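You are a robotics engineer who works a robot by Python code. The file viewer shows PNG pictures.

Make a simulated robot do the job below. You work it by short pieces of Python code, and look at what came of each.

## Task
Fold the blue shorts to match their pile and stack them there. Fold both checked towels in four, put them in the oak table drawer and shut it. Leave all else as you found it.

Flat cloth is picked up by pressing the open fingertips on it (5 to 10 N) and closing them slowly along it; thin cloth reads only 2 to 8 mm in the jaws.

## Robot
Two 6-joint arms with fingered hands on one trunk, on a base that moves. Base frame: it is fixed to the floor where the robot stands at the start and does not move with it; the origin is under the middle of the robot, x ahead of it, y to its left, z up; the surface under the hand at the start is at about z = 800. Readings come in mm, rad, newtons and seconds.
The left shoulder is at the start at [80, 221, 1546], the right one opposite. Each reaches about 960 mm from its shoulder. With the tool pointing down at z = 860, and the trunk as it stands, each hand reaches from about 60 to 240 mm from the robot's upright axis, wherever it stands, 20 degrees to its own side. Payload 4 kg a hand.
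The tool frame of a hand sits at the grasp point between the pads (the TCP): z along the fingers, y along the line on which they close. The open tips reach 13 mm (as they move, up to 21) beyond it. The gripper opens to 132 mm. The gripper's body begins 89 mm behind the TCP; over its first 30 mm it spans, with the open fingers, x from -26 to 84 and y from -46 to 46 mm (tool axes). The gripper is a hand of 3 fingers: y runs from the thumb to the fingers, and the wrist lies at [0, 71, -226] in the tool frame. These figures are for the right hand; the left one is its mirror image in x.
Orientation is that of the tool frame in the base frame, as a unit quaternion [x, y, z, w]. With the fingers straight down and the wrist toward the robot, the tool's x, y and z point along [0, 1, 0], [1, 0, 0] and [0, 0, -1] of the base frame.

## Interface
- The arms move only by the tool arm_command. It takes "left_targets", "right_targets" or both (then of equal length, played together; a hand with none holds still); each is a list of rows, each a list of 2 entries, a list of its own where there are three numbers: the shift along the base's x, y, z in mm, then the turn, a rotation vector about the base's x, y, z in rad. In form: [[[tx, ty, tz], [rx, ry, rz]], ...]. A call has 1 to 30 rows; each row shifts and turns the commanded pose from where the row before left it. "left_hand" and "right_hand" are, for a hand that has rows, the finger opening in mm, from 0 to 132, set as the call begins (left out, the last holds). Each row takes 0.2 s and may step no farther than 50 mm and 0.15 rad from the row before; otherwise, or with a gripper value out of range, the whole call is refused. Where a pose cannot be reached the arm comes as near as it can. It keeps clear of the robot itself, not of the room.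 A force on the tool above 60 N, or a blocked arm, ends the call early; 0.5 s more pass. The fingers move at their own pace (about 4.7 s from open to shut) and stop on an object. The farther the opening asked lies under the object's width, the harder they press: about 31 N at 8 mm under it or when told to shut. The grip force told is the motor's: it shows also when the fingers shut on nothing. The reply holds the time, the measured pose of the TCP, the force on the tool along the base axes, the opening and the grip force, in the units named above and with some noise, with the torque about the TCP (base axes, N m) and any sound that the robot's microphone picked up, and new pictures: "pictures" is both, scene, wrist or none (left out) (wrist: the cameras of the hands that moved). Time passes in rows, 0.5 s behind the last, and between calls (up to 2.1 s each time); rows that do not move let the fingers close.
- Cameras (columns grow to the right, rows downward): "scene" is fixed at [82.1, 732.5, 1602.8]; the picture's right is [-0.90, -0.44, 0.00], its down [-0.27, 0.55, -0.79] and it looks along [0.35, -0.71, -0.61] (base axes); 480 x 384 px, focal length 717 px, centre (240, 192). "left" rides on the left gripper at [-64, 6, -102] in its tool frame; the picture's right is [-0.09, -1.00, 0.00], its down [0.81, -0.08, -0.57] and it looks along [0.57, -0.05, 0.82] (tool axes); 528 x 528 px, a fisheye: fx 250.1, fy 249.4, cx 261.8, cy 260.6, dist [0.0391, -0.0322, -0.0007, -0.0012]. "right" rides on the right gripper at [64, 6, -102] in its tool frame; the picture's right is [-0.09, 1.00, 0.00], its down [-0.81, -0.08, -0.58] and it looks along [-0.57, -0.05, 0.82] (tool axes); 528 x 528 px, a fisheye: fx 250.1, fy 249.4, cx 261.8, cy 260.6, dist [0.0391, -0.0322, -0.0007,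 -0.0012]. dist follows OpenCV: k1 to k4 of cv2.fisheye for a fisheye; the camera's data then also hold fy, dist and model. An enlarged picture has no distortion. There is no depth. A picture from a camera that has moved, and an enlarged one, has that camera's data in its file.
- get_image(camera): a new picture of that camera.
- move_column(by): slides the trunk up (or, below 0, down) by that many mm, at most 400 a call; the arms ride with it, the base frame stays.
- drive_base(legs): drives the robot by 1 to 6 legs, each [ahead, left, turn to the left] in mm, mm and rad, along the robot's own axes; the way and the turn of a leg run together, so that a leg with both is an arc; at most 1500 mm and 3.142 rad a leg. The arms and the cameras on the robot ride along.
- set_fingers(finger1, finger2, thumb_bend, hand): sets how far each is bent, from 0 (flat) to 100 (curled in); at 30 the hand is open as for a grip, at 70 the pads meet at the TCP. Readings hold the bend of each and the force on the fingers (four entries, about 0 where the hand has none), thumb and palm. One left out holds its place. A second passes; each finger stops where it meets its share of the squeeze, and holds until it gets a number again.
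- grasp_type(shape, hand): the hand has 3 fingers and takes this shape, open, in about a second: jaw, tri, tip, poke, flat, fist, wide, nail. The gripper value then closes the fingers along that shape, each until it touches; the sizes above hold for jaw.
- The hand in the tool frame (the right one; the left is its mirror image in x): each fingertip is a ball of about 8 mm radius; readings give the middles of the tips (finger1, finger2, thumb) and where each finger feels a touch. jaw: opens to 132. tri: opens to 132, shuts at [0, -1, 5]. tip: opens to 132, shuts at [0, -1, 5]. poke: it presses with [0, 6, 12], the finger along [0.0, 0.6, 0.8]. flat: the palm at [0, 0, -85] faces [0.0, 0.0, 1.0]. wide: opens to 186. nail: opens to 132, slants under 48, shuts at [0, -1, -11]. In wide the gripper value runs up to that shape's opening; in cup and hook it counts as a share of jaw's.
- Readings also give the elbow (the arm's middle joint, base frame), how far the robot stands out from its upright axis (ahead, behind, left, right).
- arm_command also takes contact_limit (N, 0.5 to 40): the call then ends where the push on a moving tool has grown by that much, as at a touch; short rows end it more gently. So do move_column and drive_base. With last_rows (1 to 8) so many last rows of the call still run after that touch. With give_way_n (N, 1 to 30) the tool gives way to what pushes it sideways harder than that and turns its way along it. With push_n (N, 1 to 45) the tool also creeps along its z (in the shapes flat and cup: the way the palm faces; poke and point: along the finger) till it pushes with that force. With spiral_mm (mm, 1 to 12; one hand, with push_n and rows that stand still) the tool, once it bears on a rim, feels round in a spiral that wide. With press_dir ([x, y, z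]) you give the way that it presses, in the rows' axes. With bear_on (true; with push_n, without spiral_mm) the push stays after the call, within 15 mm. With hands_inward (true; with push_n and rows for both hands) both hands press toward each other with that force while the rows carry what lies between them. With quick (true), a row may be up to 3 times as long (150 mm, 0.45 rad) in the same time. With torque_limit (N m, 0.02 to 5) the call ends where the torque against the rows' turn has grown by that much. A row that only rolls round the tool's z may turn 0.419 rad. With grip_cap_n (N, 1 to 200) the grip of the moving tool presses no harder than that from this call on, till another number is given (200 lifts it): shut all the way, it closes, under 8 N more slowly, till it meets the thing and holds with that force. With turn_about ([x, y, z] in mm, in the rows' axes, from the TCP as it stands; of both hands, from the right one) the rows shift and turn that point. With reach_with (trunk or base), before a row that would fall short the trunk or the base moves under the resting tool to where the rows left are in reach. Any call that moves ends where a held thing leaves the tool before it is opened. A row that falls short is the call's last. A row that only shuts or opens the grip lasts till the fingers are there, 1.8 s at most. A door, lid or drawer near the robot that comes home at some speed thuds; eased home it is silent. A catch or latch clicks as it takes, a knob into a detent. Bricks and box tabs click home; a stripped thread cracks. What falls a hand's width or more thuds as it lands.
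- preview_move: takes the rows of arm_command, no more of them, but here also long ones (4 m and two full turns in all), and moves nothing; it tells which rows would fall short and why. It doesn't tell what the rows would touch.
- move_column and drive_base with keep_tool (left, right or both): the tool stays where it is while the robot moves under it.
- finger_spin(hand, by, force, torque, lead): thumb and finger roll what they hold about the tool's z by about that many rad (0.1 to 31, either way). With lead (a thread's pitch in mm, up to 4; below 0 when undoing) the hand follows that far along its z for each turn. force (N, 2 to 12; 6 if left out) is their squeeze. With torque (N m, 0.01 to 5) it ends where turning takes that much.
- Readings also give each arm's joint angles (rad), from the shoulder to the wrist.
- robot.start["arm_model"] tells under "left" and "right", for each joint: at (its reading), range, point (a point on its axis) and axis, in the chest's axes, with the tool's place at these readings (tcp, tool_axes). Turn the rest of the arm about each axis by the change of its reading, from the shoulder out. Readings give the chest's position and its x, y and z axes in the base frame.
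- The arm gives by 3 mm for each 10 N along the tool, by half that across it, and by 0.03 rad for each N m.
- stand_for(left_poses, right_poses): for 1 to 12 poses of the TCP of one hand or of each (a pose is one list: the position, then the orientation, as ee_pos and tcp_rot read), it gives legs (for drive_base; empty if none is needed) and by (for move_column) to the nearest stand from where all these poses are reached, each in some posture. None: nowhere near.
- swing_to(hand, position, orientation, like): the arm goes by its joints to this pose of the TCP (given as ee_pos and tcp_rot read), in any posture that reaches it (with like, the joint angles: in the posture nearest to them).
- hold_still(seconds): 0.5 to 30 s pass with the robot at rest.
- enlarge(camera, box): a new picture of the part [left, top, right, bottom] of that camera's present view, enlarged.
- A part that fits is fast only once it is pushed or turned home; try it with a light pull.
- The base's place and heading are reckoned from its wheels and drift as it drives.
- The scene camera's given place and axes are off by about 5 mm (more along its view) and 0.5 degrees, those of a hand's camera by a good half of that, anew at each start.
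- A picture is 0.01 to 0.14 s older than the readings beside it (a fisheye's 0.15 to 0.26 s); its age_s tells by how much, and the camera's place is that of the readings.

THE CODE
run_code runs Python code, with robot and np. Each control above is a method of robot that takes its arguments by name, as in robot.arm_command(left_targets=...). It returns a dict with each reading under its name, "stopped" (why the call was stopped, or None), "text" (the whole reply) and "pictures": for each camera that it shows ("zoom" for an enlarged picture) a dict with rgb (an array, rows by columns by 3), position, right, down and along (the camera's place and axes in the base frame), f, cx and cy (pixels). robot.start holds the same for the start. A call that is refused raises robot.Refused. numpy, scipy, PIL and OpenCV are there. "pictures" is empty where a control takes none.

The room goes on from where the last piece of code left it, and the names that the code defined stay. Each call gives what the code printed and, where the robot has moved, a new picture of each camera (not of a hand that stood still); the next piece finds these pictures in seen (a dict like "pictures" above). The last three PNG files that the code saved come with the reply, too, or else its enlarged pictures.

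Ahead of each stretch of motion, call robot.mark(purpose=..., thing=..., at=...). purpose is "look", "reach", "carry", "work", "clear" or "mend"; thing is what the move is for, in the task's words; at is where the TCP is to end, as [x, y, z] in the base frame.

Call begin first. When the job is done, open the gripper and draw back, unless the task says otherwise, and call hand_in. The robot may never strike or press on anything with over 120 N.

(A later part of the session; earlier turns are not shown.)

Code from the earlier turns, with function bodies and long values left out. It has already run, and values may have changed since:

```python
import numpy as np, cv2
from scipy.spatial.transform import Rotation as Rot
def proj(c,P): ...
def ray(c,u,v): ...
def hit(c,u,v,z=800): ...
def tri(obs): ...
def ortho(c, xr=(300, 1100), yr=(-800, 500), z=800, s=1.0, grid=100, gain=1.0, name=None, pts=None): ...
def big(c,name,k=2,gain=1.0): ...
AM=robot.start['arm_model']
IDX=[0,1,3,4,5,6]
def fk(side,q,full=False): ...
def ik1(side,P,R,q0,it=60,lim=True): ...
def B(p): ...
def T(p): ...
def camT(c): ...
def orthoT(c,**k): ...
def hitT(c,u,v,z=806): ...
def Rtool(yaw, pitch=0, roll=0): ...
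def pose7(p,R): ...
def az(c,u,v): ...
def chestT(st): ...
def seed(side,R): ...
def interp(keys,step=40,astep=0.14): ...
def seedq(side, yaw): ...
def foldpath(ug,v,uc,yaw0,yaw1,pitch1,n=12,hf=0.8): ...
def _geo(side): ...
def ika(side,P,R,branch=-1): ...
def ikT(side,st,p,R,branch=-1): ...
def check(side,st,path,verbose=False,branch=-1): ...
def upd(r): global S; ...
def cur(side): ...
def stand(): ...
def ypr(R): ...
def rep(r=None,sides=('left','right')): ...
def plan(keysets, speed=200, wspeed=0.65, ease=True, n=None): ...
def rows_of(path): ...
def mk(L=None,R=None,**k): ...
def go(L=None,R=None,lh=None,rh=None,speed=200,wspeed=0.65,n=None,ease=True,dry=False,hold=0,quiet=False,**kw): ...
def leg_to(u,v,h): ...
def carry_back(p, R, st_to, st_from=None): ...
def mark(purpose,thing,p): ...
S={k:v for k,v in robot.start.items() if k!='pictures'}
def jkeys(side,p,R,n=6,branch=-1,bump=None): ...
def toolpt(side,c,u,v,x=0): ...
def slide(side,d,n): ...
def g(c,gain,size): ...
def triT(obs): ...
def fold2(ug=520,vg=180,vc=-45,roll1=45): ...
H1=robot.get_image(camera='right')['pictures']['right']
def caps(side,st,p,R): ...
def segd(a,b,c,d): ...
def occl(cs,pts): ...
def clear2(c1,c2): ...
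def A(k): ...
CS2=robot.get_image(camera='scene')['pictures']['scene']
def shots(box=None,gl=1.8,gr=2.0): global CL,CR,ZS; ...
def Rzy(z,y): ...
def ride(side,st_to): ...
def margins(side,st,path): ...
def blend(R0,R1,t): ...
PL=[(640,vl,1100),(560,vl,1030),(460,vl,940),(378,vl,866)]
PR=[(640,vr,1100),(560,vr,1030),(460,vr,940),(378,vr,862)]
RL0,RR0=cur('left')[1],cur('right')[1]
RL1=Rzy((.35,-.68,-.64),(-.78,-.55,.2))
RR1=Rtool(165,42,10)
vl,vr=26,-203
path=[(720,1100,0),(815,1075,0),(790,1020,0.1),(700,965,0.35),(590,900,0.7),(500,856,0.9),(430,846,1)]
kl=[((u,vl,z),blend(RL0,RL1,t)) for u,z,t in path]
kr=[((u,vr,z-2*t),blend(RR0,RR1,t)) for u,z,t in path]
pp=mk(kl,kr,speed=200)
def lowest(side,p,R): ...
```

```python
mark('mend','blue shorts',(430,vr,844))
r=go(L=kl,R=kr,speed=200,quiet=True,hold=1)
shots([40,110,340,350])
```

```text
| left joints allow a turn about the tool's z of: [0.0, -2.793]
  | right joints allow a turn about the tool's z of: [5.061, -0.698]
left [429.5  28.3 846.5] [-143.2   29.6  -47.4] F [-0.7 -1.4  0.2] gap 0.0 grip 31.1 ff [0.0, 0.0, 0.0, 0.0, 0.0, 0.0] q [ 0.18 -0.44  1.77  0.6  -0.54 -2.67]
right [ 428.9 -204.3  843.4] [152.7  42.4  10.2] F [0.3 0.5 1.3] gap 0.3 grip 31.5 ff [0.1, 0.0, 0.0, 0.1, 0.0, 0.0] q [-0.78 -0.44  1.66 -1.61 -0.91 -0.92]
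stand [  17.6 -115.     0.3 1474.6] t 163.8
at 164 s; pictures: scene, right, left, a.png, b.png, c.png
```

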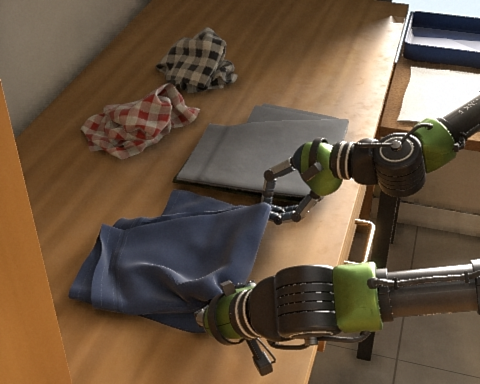

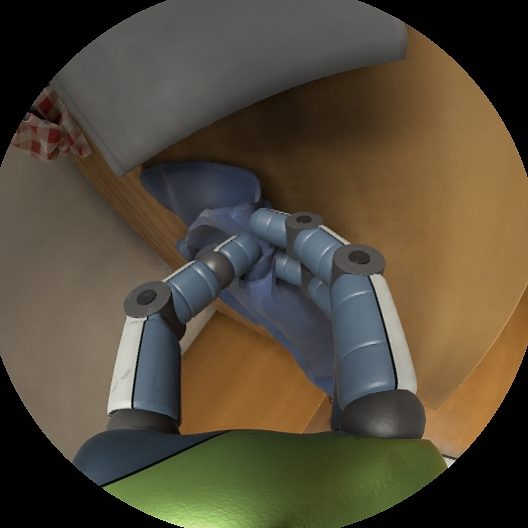

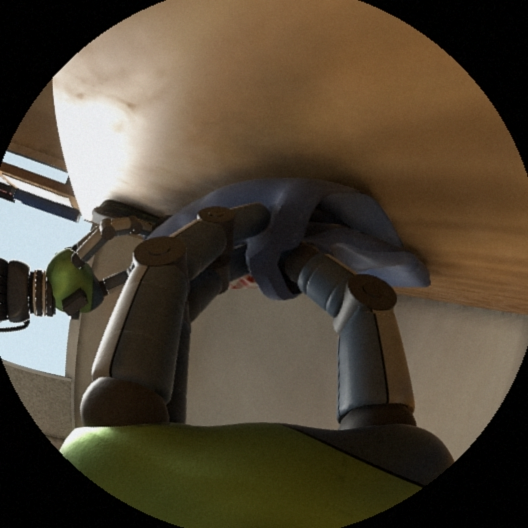

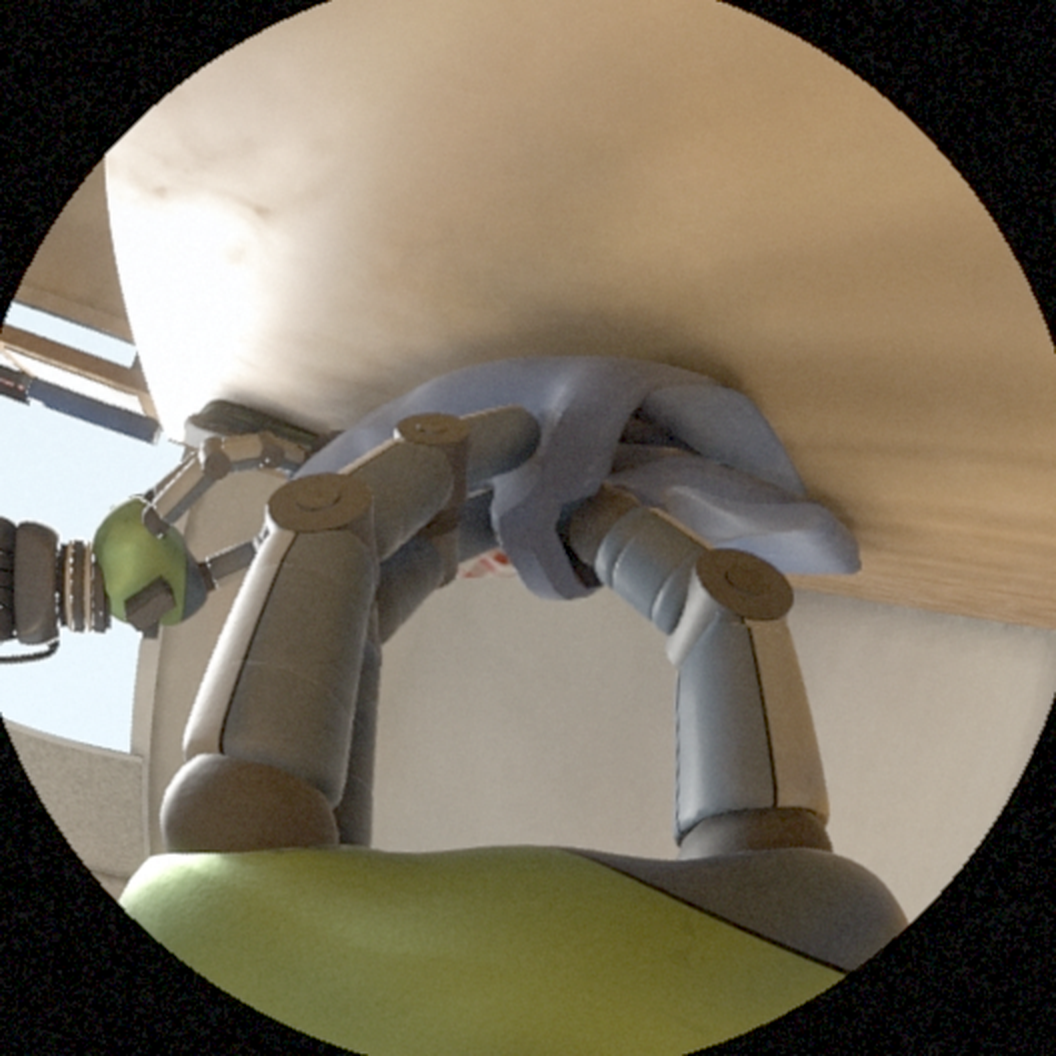

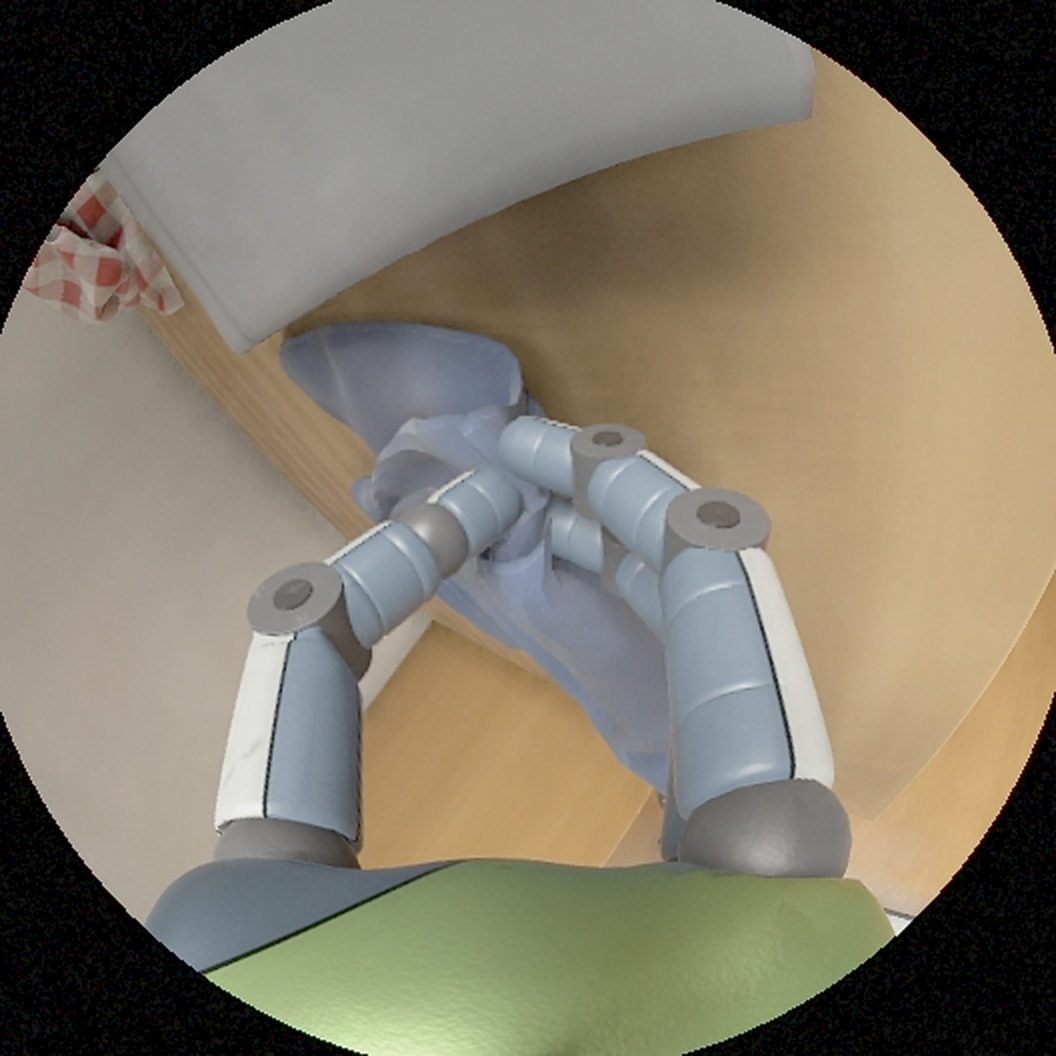

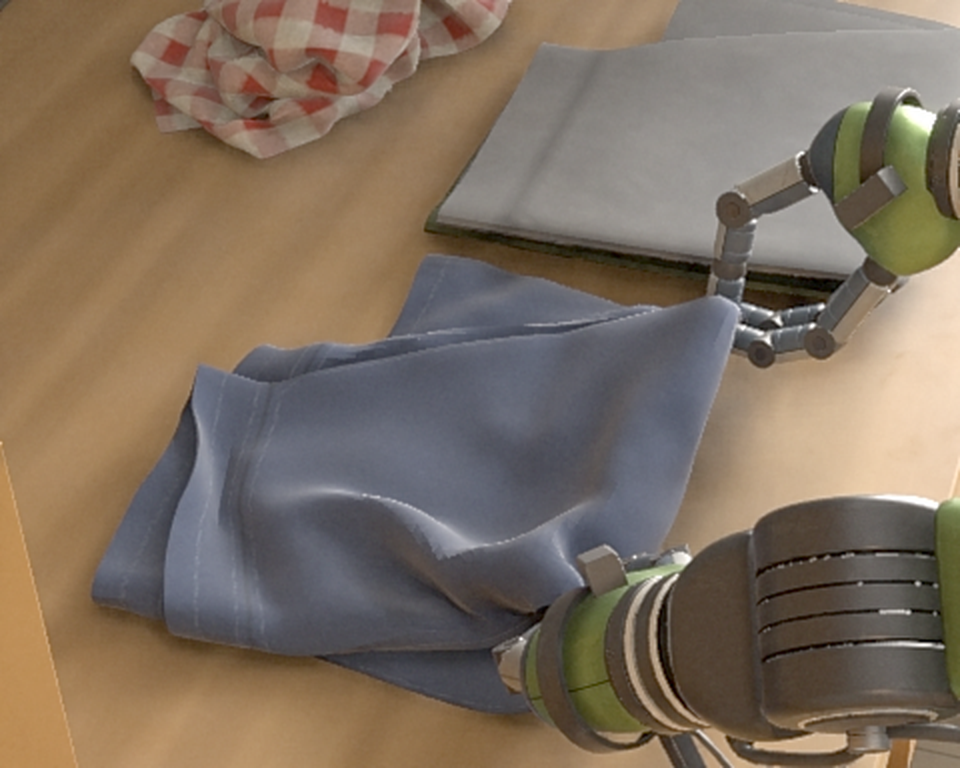

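```python
ZP=ZS
orthoT(ZS,xr=(300,800),yr=(-420,160),z=815,s=1.8,name='a.png',gain=1.7,grid=50)
Zq=robot.enlarge(camera='scene',box=[60,180,220,330])['pictures']['zoom']; big(Zq,'b.png',2,1.9)
Zr=robot.enlarge(camera='right',box=[125,140,295,310])['pictures']['zoom']; big(Zr,'c.png',2,2.4)
```

```text
at 164 s; pictures: a.png, b.png, c.png
```

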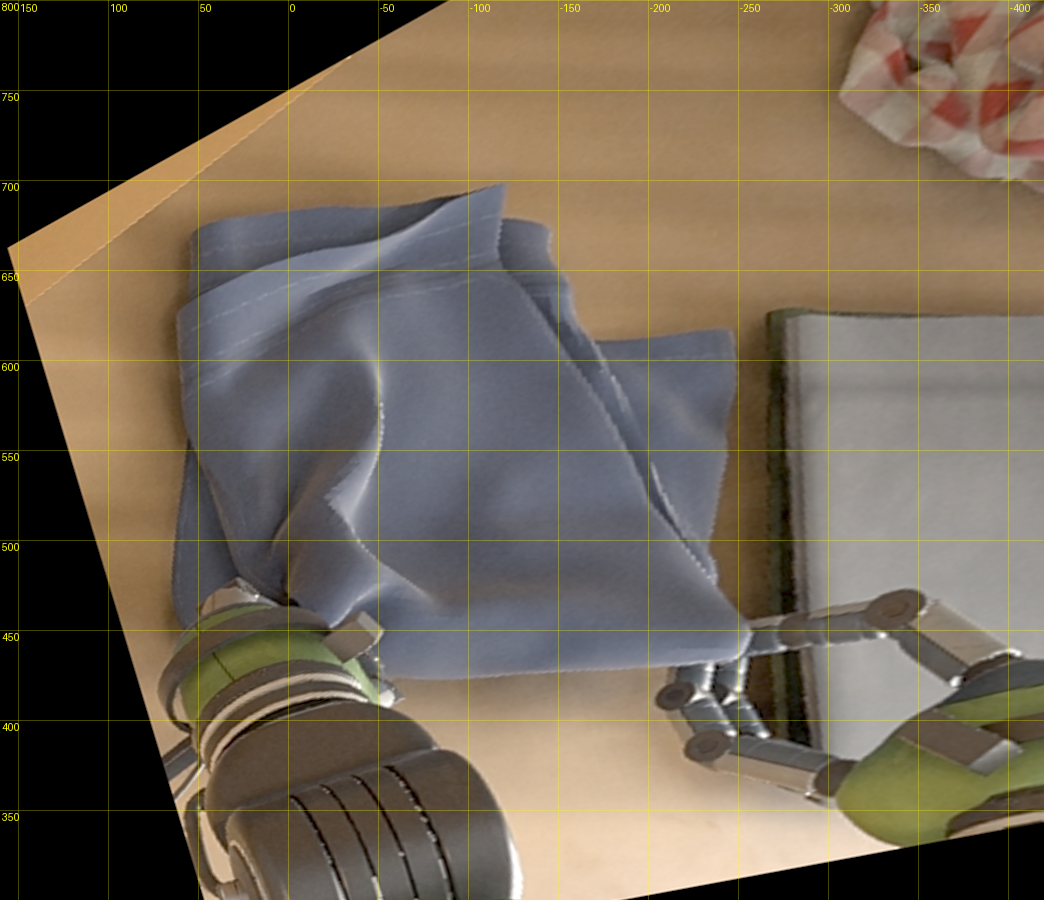

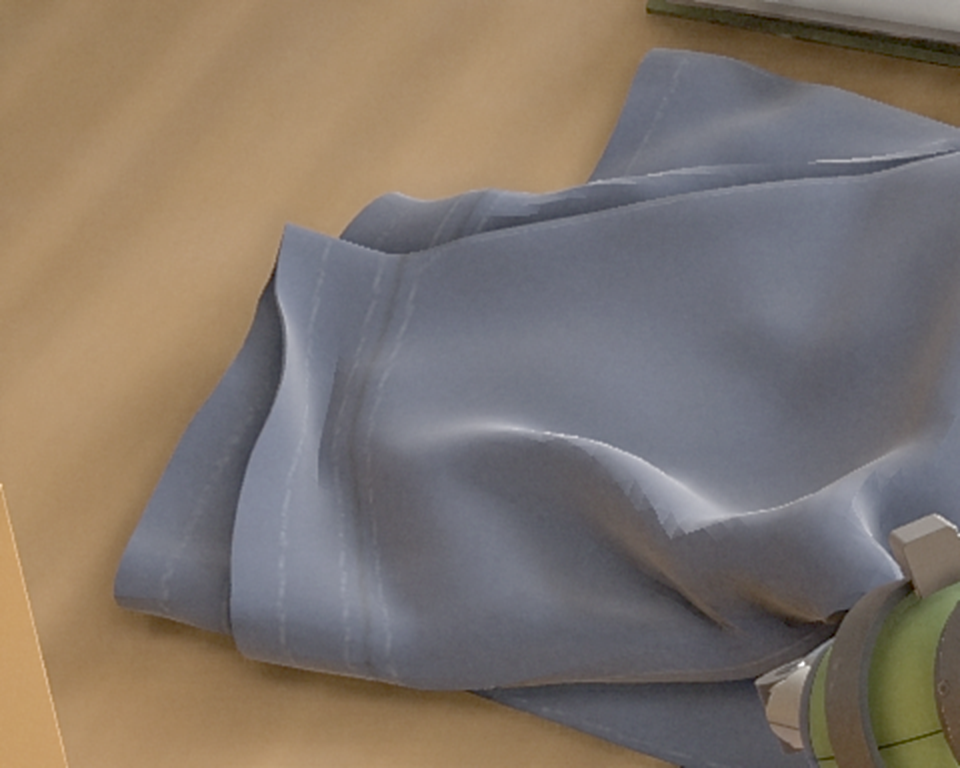

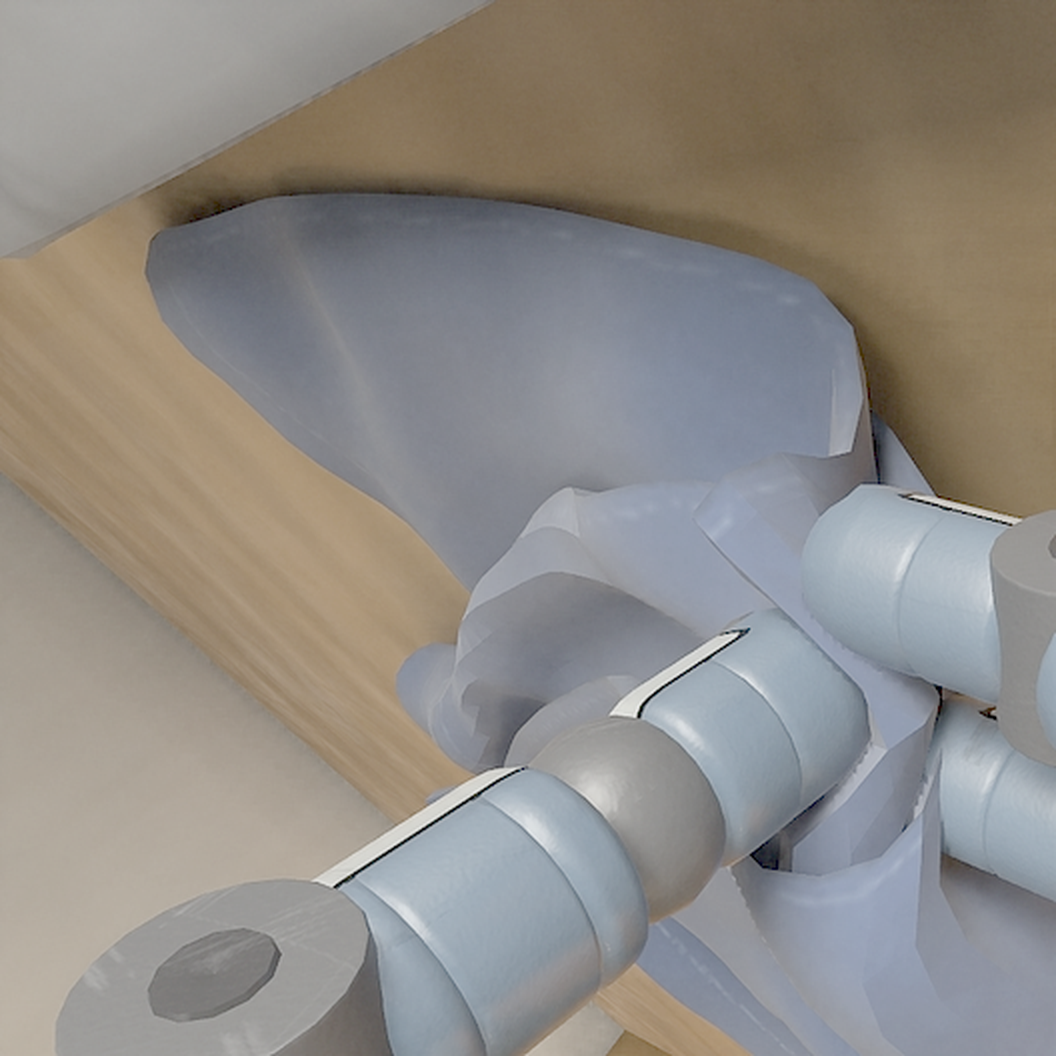

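```python
stP=(0,-310,0,1474.6)
vl,vr=-286,-517
RLa=Rzy((.6,-.58,-.55),(-.2,-.78,.6)); RRa=Rtool(165,38,12)
eL=carry_back((692,vl,1128),RLa,stP); eR=carry_back((692,vr,1128),RRa,stP); print(eL[0],eR[0])
RLc,RRc=cur('left')[1],cur('right')[1]
kl=[((490,27,915),blend(RLc,eL[1],.25)),((590,24,1030),blend(RLc,eL[1],.65)),((655,-5,1105),blend(RLc,eL[1],.9)),eL]
kr=[((490,-204,913),blend(RRc,eR[1],.25)),((590,-207,1029),blend(RRc,eR[1],.65)),((655,-236,1105),blend(RRc,eR[1],.9)),eR]
pp=mk(kl,kr,speed=200); print(len(pp['left']),[check(s,stand(),p) for s,p in pp.items()])
RL2=Rzy((.3,-.68,-.67),(-.85,-.45,.1)); RR2=Rtool(162,42,0)
lay=[(682,1068,.08),(615,1000,.3),(525,935,.58),(435,885,.85),(368,864,1)]
KL=[((u,vl,z),blend(RLa,RL2,t)) for u,z,t in lay]; KR=[((u,vr,z-2*t),blend(RRa,RR2,t)) for u,z,t in lay]
p2=plan({'left':A([((692,vl,1128),RLa)]+KL),'right':A([((692,vr,1128),RRa)]+KR)},speed=170)
print(len(p2['left']),[check(s,stP,p) for s,p in p2.items()],[round(lowest(s,*p2[s][-1])) for s in p2],[np.round(margins(s,stP,p2[s]),2) for s in p2])
```

```text
[ 709.44032838  -87.38254161 1127.99498123] [ 710.64024815 -318.37943437 1127.99498123]
14 ['D 447..513 margin 0.34 (j6@0) jump 0.24 elz 1098 elu -25..261 elv 63..105', 'D 438..539 margin 0.39 (j6@13) jump 0.19 elz 1097 elu 4..208 elv -425..-322']
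15 ['D 486..527 margin 0.46 (j5@0) jump 0.10 elz 1097 elu -56..245 elv -133..-26', 'D 469..499 margin 0.39 (j6@0) jump 0.30 elz 1097 elu -108..189 elv -608..-530'] [839, 847] [array([0.46, 0.1 , 0.43]), array([0.39, 0.3 , 0.31])]
at 164 s; pictures: none, as the robot has not moved
```

```python
mark('carry','blue shorts',(368,vr,862))
r=go(L=kl,R=kr,speed=200,quiet=True)
r=upd(robot.drive_base(legs=[leg_to(*stP[:3])])); rep(r)
shots([100,0,400,240])
```

```text
| left joints allow a turn about the tool's z of: [1.571, -4.363]
  | right joints allow a turn about the tool's z of: [1.92, -0.175]
left [ 710.3  -88.7 1128.8] [-104.4   47.6  -46.4] F [-2.1 -4.9 -1.2] gap 0.0 grip 31.1 ff [0.0, 0.0, 0.0, 0.0, 0.1, 0.1] q [-0.26  0.37  1.79 -0.2  -1.55 -1.11]
right [ 711.5 -318.1 1129.2] [154.3  38.8  12.1] F [-0.9  2.8  0.5] gap 0.3 grip 31.2 ff [0.0, 0.0, 0.1, 0.0, 0.0, 0.0] q [-0.01  0.19  1.95 -0.18 -0.82 -2.62]
stand [  17.6 -115.     0.4 1474.6] t 166.9
left [ 692.7 -286.  1128.5] [-104.5   47.4  -46.4] F [-2.2 -5.  -1. ] gap 0.0 grip 31.2 ff [0.1, 0.1, 0.0, 0.0, 0.0, 0.0] q [-0.26  0.37  1.79 -0.2  -1.55 -1.11]
right [ 693.8 -515.3 1129. ] [154.2  38.9  12. ] F [-0.1  2.2  0. ] gap 0.3 grip 30.9 ff [0.1, 0.1, 0.1, 0.0, 0.1, 0.1] q [-0.02  0.19  1.95 -0.18 -0.82 -2.62]
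stand [  -6.3 -316.4    0.1 1474.5] t 169.6
at 171 s; pictures: scene, right, left, a.png, b.png, c.png
```

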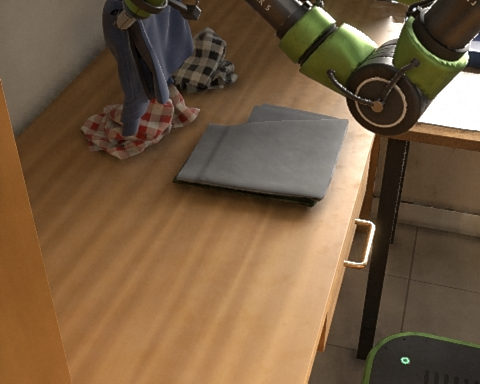

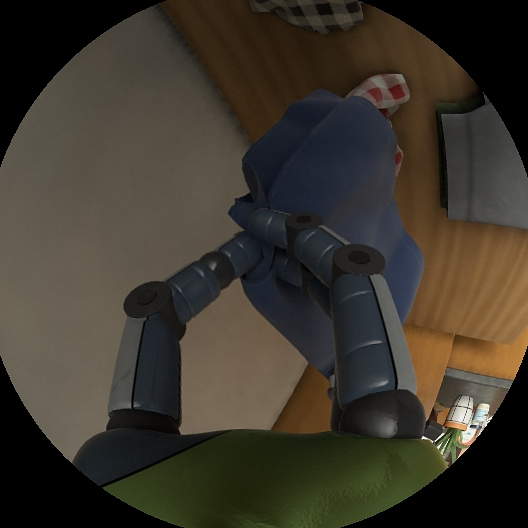

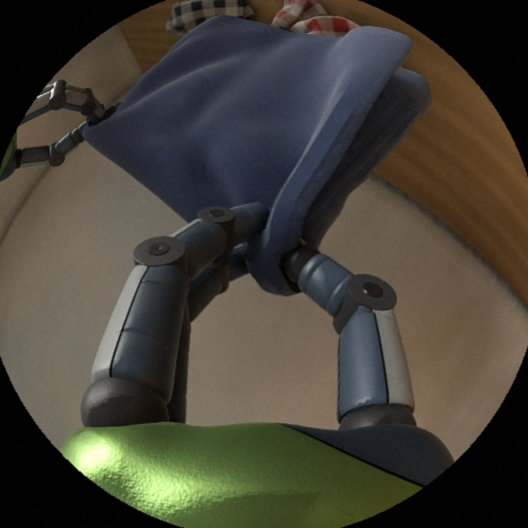

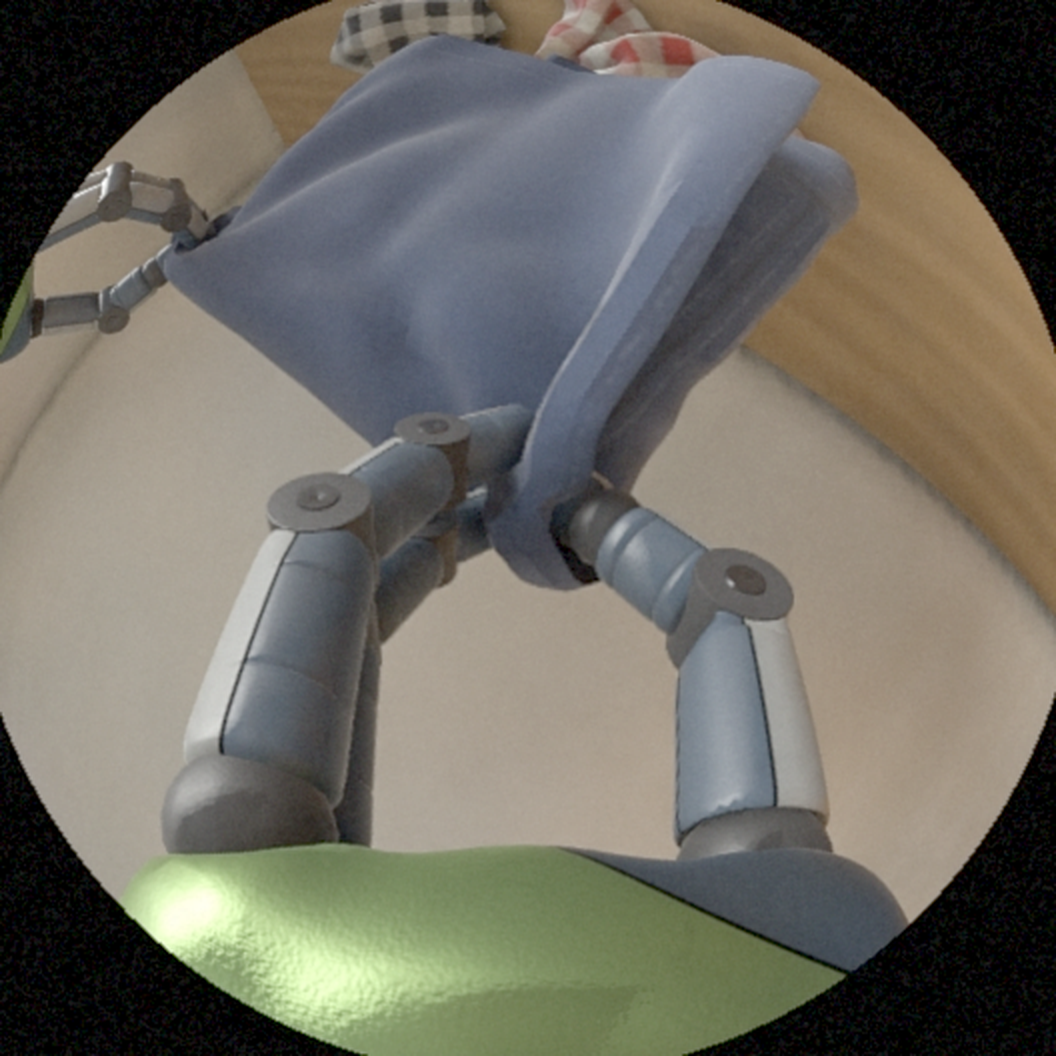

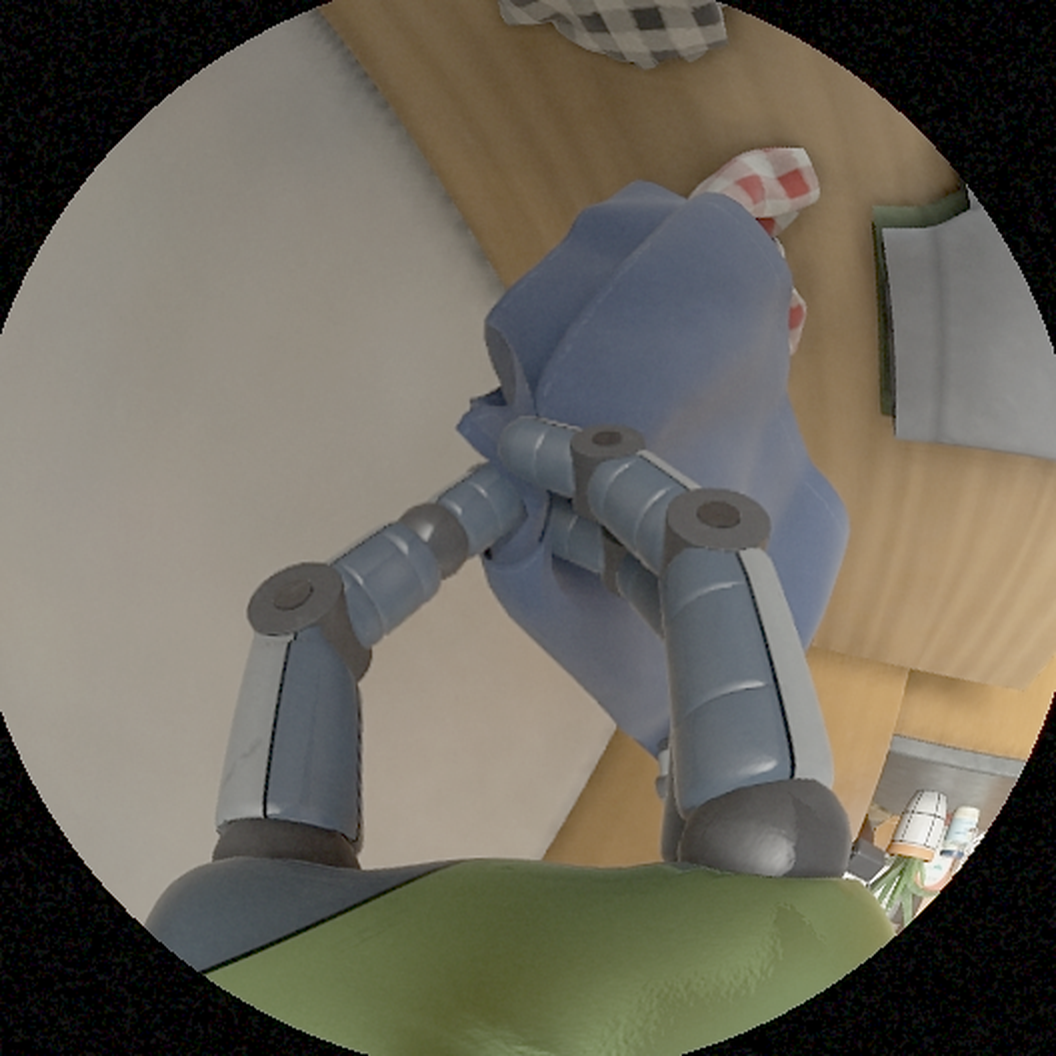

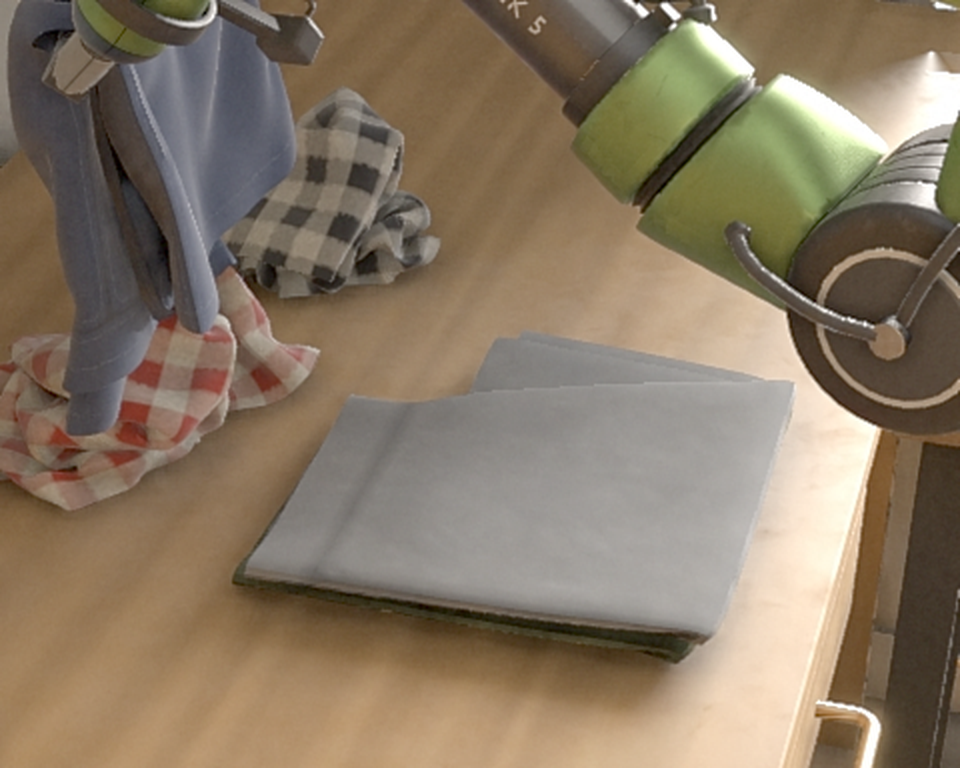

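```python
lay=[(688,1062,.08),(660,1002,.25),(555,935,.55),(445,886,.83),(368,864,1)]
KL=[((u,vl,z),blend(RLa,RL2,t)) for u,z,t in lay]; KR=[((u,vr+1,z-2*t),blend(RRa,RR2,t)) for u,z,t in lay]
pp=mk(KL,KR,speed=170); print(len(pp['left']),[check(s,stand(),p) for s,p in pp.items()])
assert min(margins(s,stand(),p)[0] for s,p in pp.items())>0.1
r=go(L=KL,R=KR,speed=170,quiet=True,hold=1)
shots([130,60,390,268])
```

```text
16 ['D 487..547 margin 0.47 (j5@0) jump 0.11 elz 1097 elu -63..243 elv -137..-40', 'D 476..518 margin 0.40 (j6@0) jump 0.23 elz 1098 elu -105..189 elv -620..-534']
  | left joints allow a turn about the tool's z of: [0.175, -5.585]
  | right joints allow a turn about the tool's z of: [3.665, -0.175]
left [ 367.  -286.3  864.8] [-151.5   24.2  -45.5] F [ 0.  -2.1 -0.5] gap 0.0 grip 31.3 ff [0.1, 0.0, 0.1, 0.0, 0.0, 0.0] q [-0.44 -0.52  1.88 -0.34 -0.43 -1.61]
right [ 367.1 -517.   862.7] [156.2  42.2  -0.5] F [0.4 0.1 0.9] gap 0.3 grip 31.1 ff [0.1, 0.0, 0.0, 0.1, 0.0, 0.1] q [-0.43 -0.67  1.83 -1.85 -0.66 -0.89]
stand [  -6.3 -316.3    0.1 1474.6] t 175.9
at 176 s; pictures: scene, right, left, a.png, b.png, c.png
```

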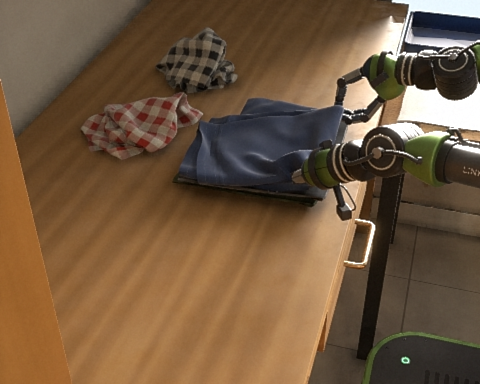

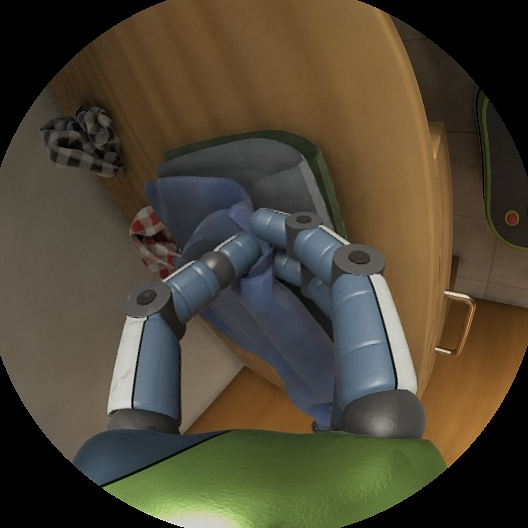

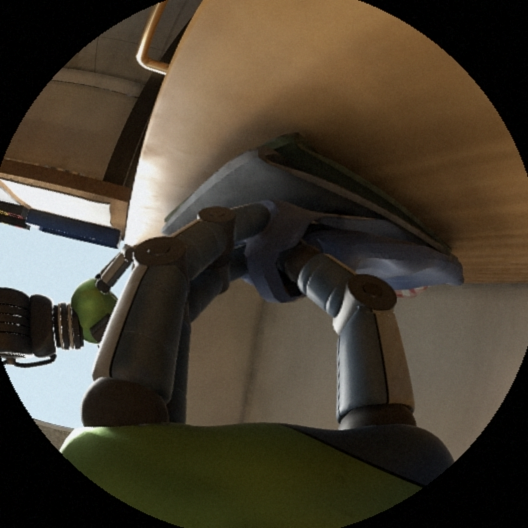

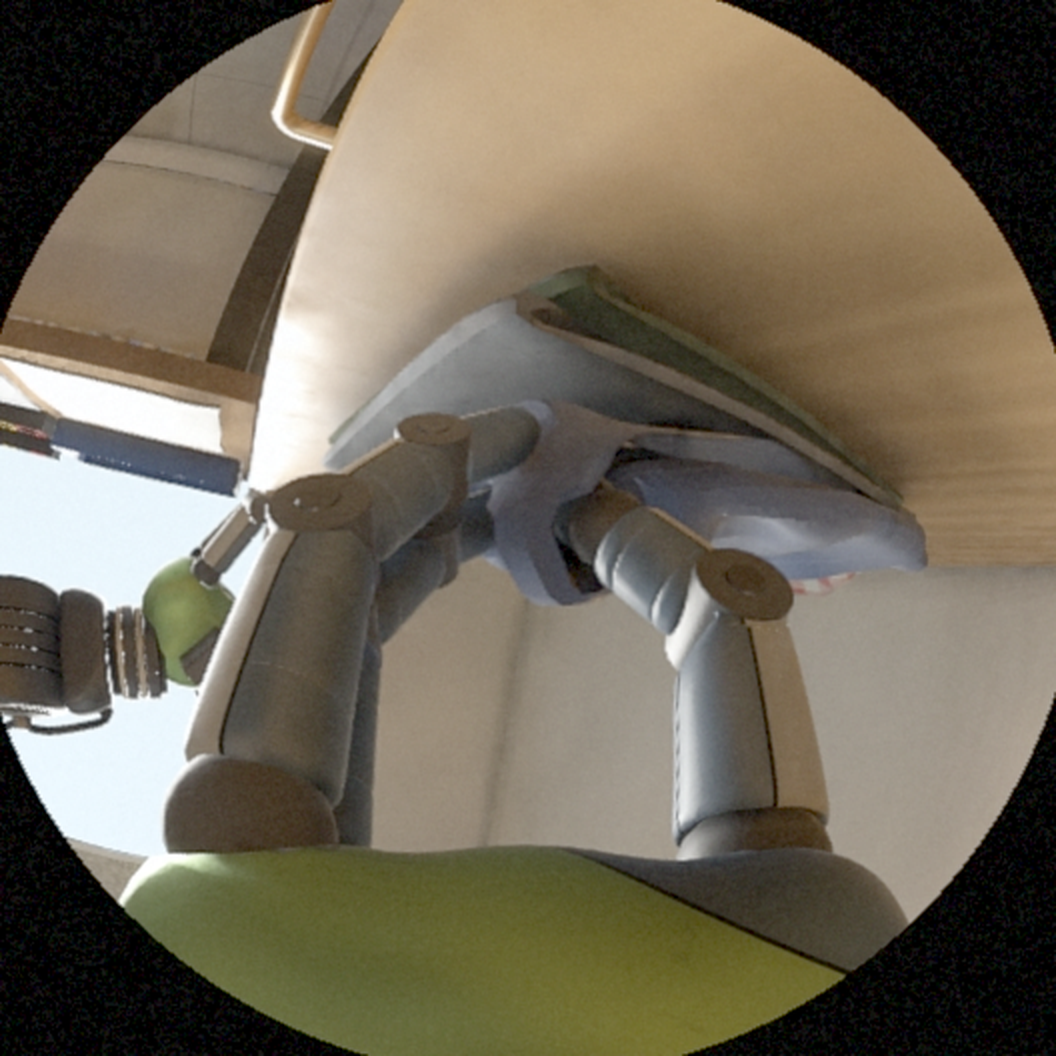

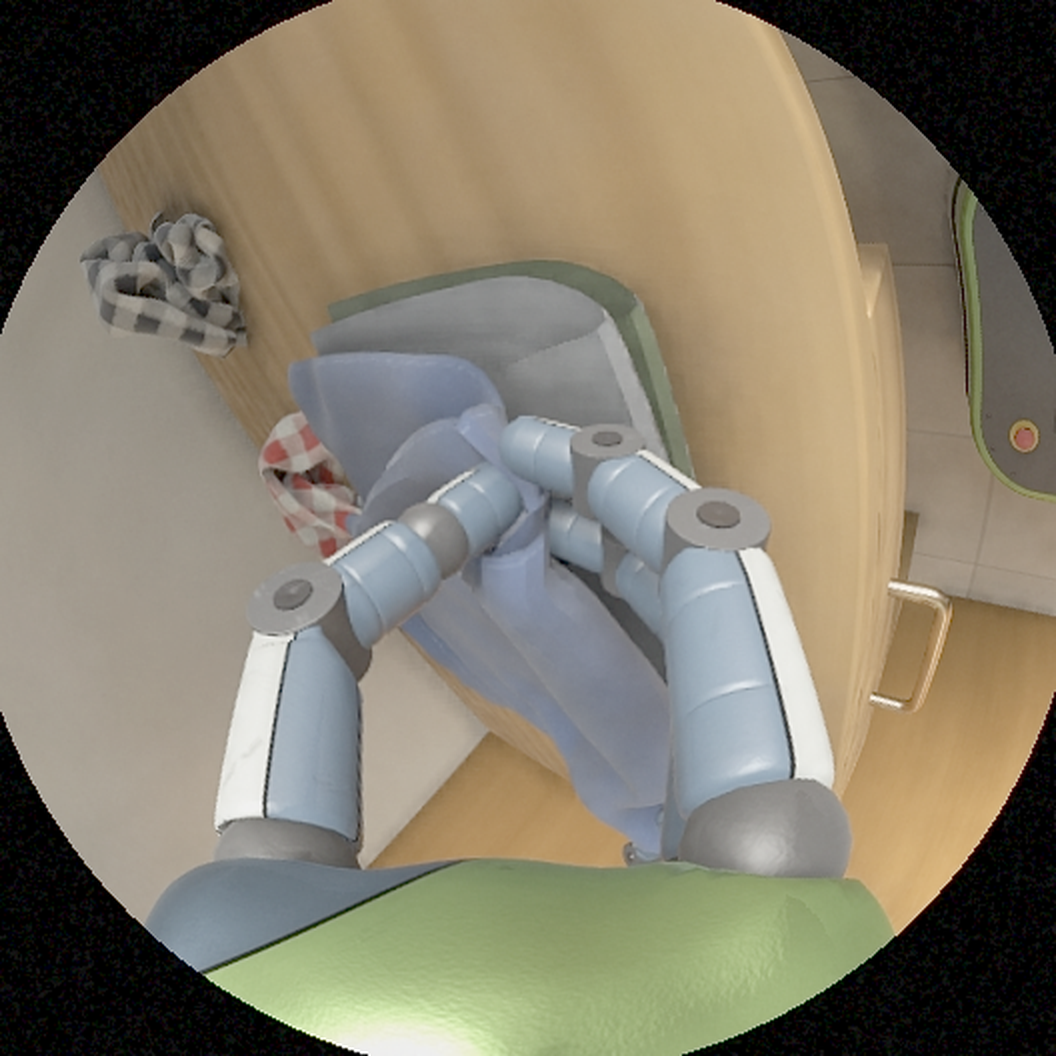

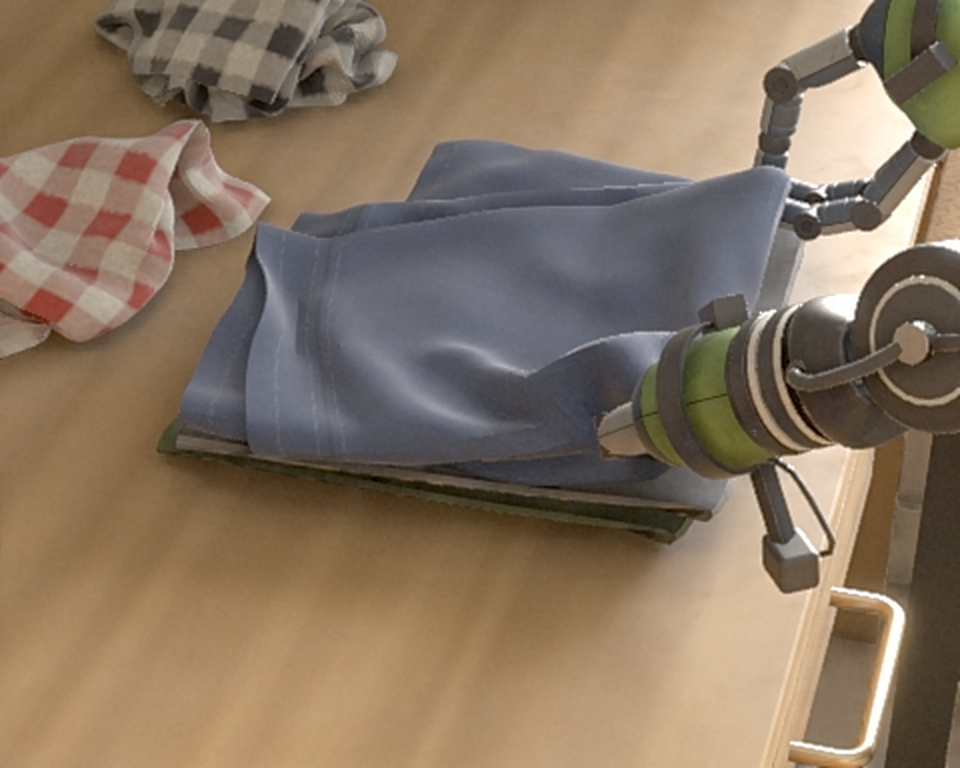

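```python
HL,HR,HS=CL,CR,ZS
orthoT(ZS,xr=(280,720),yr=(-640,-180),z=840,s=2.0,name='a.png',gain=1.7,grid=50)
sc=robot.get_image(camera='scene')['pictures']['scene']; Zh=robot.enlarge(camera='scene',box=[300,200,420,296])['pictures']['zoom']; big(Zh,'b.png',2,1.6)
print('handle right root',triT([(HS,832/2,598/2),(HR,890/2,587/2)]))
print('handle left root',triT([(HS,790/2,752/2),(HR,872/2,700/2),(HL,330/2,137/2)]))
print('bar right corner',triT([(HS,893/2,610/2),(HR,944/2,603/2)]))
print('bar left corner',triT([(HS,862/2,752/2),(HR,912/2,706/2),(HL,284/2,115/2)]))
print('drawer front right',triT([(HR,886/2,246/2),(robot.start['pictures']['scene'],757/2,268/2)]), hitT(HR,886/2,246/2,770))
```

```text
handle right root (array([ 296.9, -358.8,  725.4]), array([2.4, 2.4]))
handle left root (array([ 294.4, -274.3,  744.9]), array([39.1,  1.4, 39. ]))
bar right corner (array([ 264.8, -356.2,  726.7]), array([2., 2.]))
bar left corner (array([ 268.1, -280.4,  742.5]), array([35.1,  2.6, 34.5]))
drawer front right (array([ 288.6, -550. ,  807.4]), array([1.6, 1.6])) [ 293.54075548 -541.8307338   770.        ]
at 176 s; pictures: a.png, b.png
```

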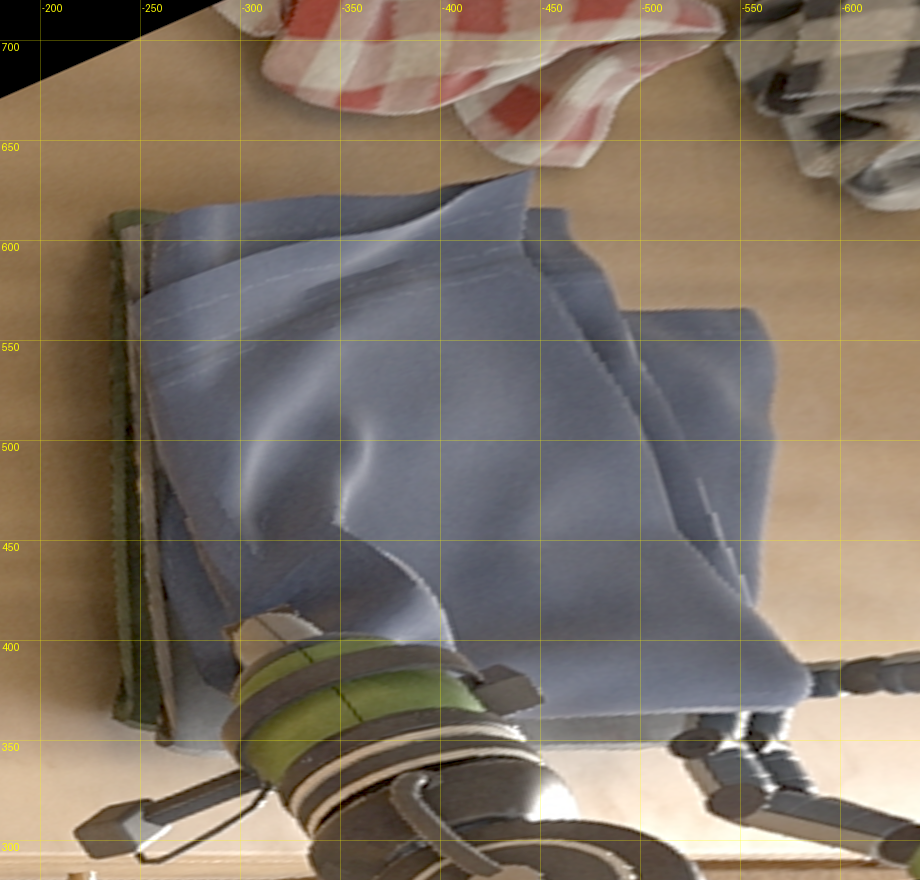

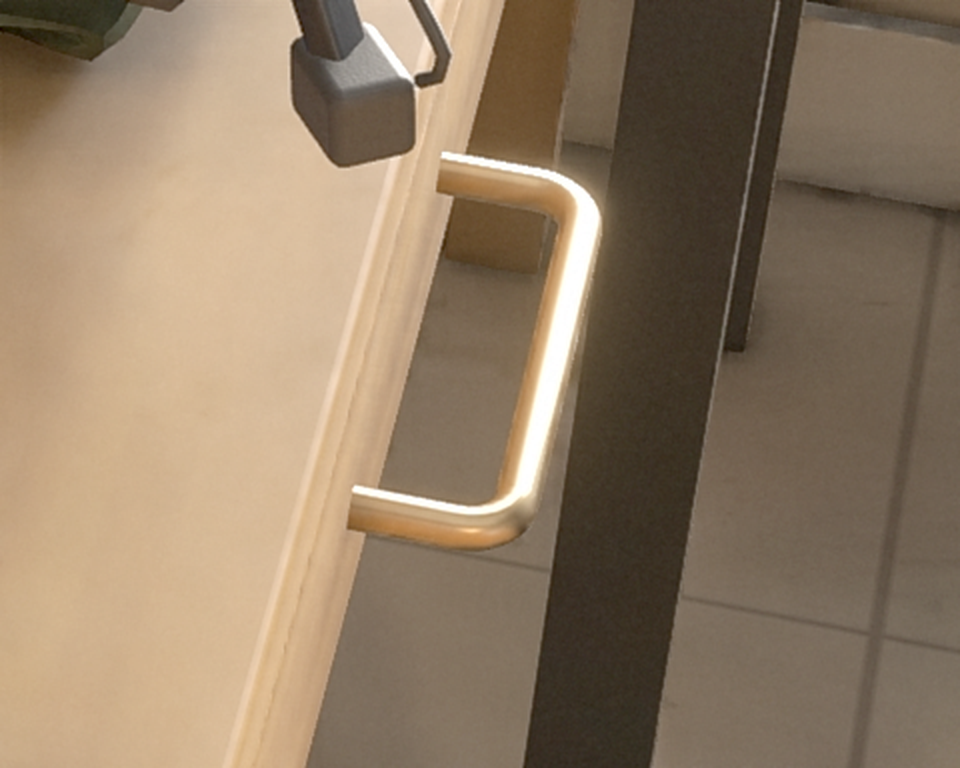

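```python
print('left root',triT([(HS,790/2,752/2),(HR,872/2,700/2)]),'bar left',triT([(HS,862/2,752/2),(HR,912/2,706/2)]))
r=go(L=[((360,-284,857),None)],R=[((360,-517,857),None)],n=2,quiet=True)
mark('clear','blue shorts',(330,-570,900))
r=go(L=[(None,None)],R=[(None,None)],lh=30,rh=30,n=1,hold=3,quiet=True)
kl=[((350,-250,862),None),((338,-215,885),None),((345,-190,940),None)]; kr=[((343,-538,862),None),((330,-562,882),None),((345,-570,940),None)]
pp=mk(kl,kr,speed=130); print([check(s,stand(),p) for s,p in pp.items()])
assert min(margins(s,stand(),p)[0] for s,p in pp.items())>0.05
r=go(L=kl,R=kr,speed=130,quiet=True)
shots([150,70,370,246])
```

```text
left root (array([ 296.1, -238.9,  724.5]), array([1.5, 1.5])) bar left (array([ 264.1, -247.2,  725.8]), array([2.8, 2.8]))
  | left joints allow a turn about the tool's z of: [0.175, -5.585]
  | right joints allow a turn about the tool's z of: [3.665, -0.175]
left [ 360.5 -284.2  857.3] [-151.5   24.4  -45.7] F [ 0.  -2.3  0.4] gap 0.0 grip 31.2 ff [0.0, 0.0, 0.0, 0.0, 0.0, 0.0] q [-0.44 -0.52  1.86 -0.37 -0.4  -1.58]
right [ 360.2 -516.6  857. ] [156.3  42.   -0.2] F [0.4 0.3 0.7] gap 0.3 grip 30.8 ff [0.1, 0.1, 0.0, 0.0, 0.0, 0.0] q [-0.47 -0.68  1.81 -1.86 -0.7  -0.87]
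stand [  -6.3 -316.3    0.1 1474.7] t 177.2
  | left joints allow a turn about the tool's z of: [0.175, -5.585]
  | right joints allow a turn about the tool's z of: [3.665, -0.175]
left [ 360.8 -283.6  856.2] [-151.5   24.2  -45.5] F [-2.2 -1.4 -0.9] gap 32.0 grip 0.0 ff [0.1, 0.0, 0.1, 0.0, 0.0, 0.0] q [-0.44 -0.52  1.86 -0.36 -0.4  -1.59]
right [ 360.8 -516.5  857.2] [156.3  42.   -0.2] F [-0.  -0.6  1. ] gap 30.9 grip 0.0 ff [0.0, 0.0, 0.0, 0.0, 0.0, 0.0] q [-0.46 -0.67  1.81 -1.86 -0.7  -0.87]
stand [  -6.3 -316.3    0.1 1474.6] t 179.7
['D 404..492 margin 0.22 (j6@6) jump 0.32 elz 1129 elu -121..-67 elv -131..-38', 'D 418..504 margin 0.14 (j4@5) jump 0.32 elz 1154 elu -172..-105 elv -627..-504']
  | right hand out of reach, approached as far as the arm can: row 7 (row 7: the arm would meet the robot's body; short by 8.0 mm and 0.0 rad)
  | left joints allow a turn about the tool's z of: [0.0, -1.92]
  | right joints allow a turn about the tool's z of: [0.0, 0.0]
left [ 344.5 -189.3  939.8] [-151.3   24.1  -45.5] F [-1.9 -1.2 -0.9] gap 32.0 grip 0.1 ff [0.0, 0.1, 0.0, 0.1, 0.0, 0.0] q [ 0.16 -0.66  2.17  0.58 -0.68 -2.75]
right [ 341.8 -567.6  933.2] [156.   42.1  -0.4] F [-0.5 -0.2  0.9] gap 30.9 grip 0.0 ff [0.1, 0.0, 0.0, 0.1, 0.0, 0.0] q [ 0.17 -0.83  2.1  -2.87 -0.15 -0.05]
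stand [  -6.3 -316.3    0.1 1474.7] t 181.8
at 182 s; pictures: scene, right, left, a.png, b.png, c.png
```

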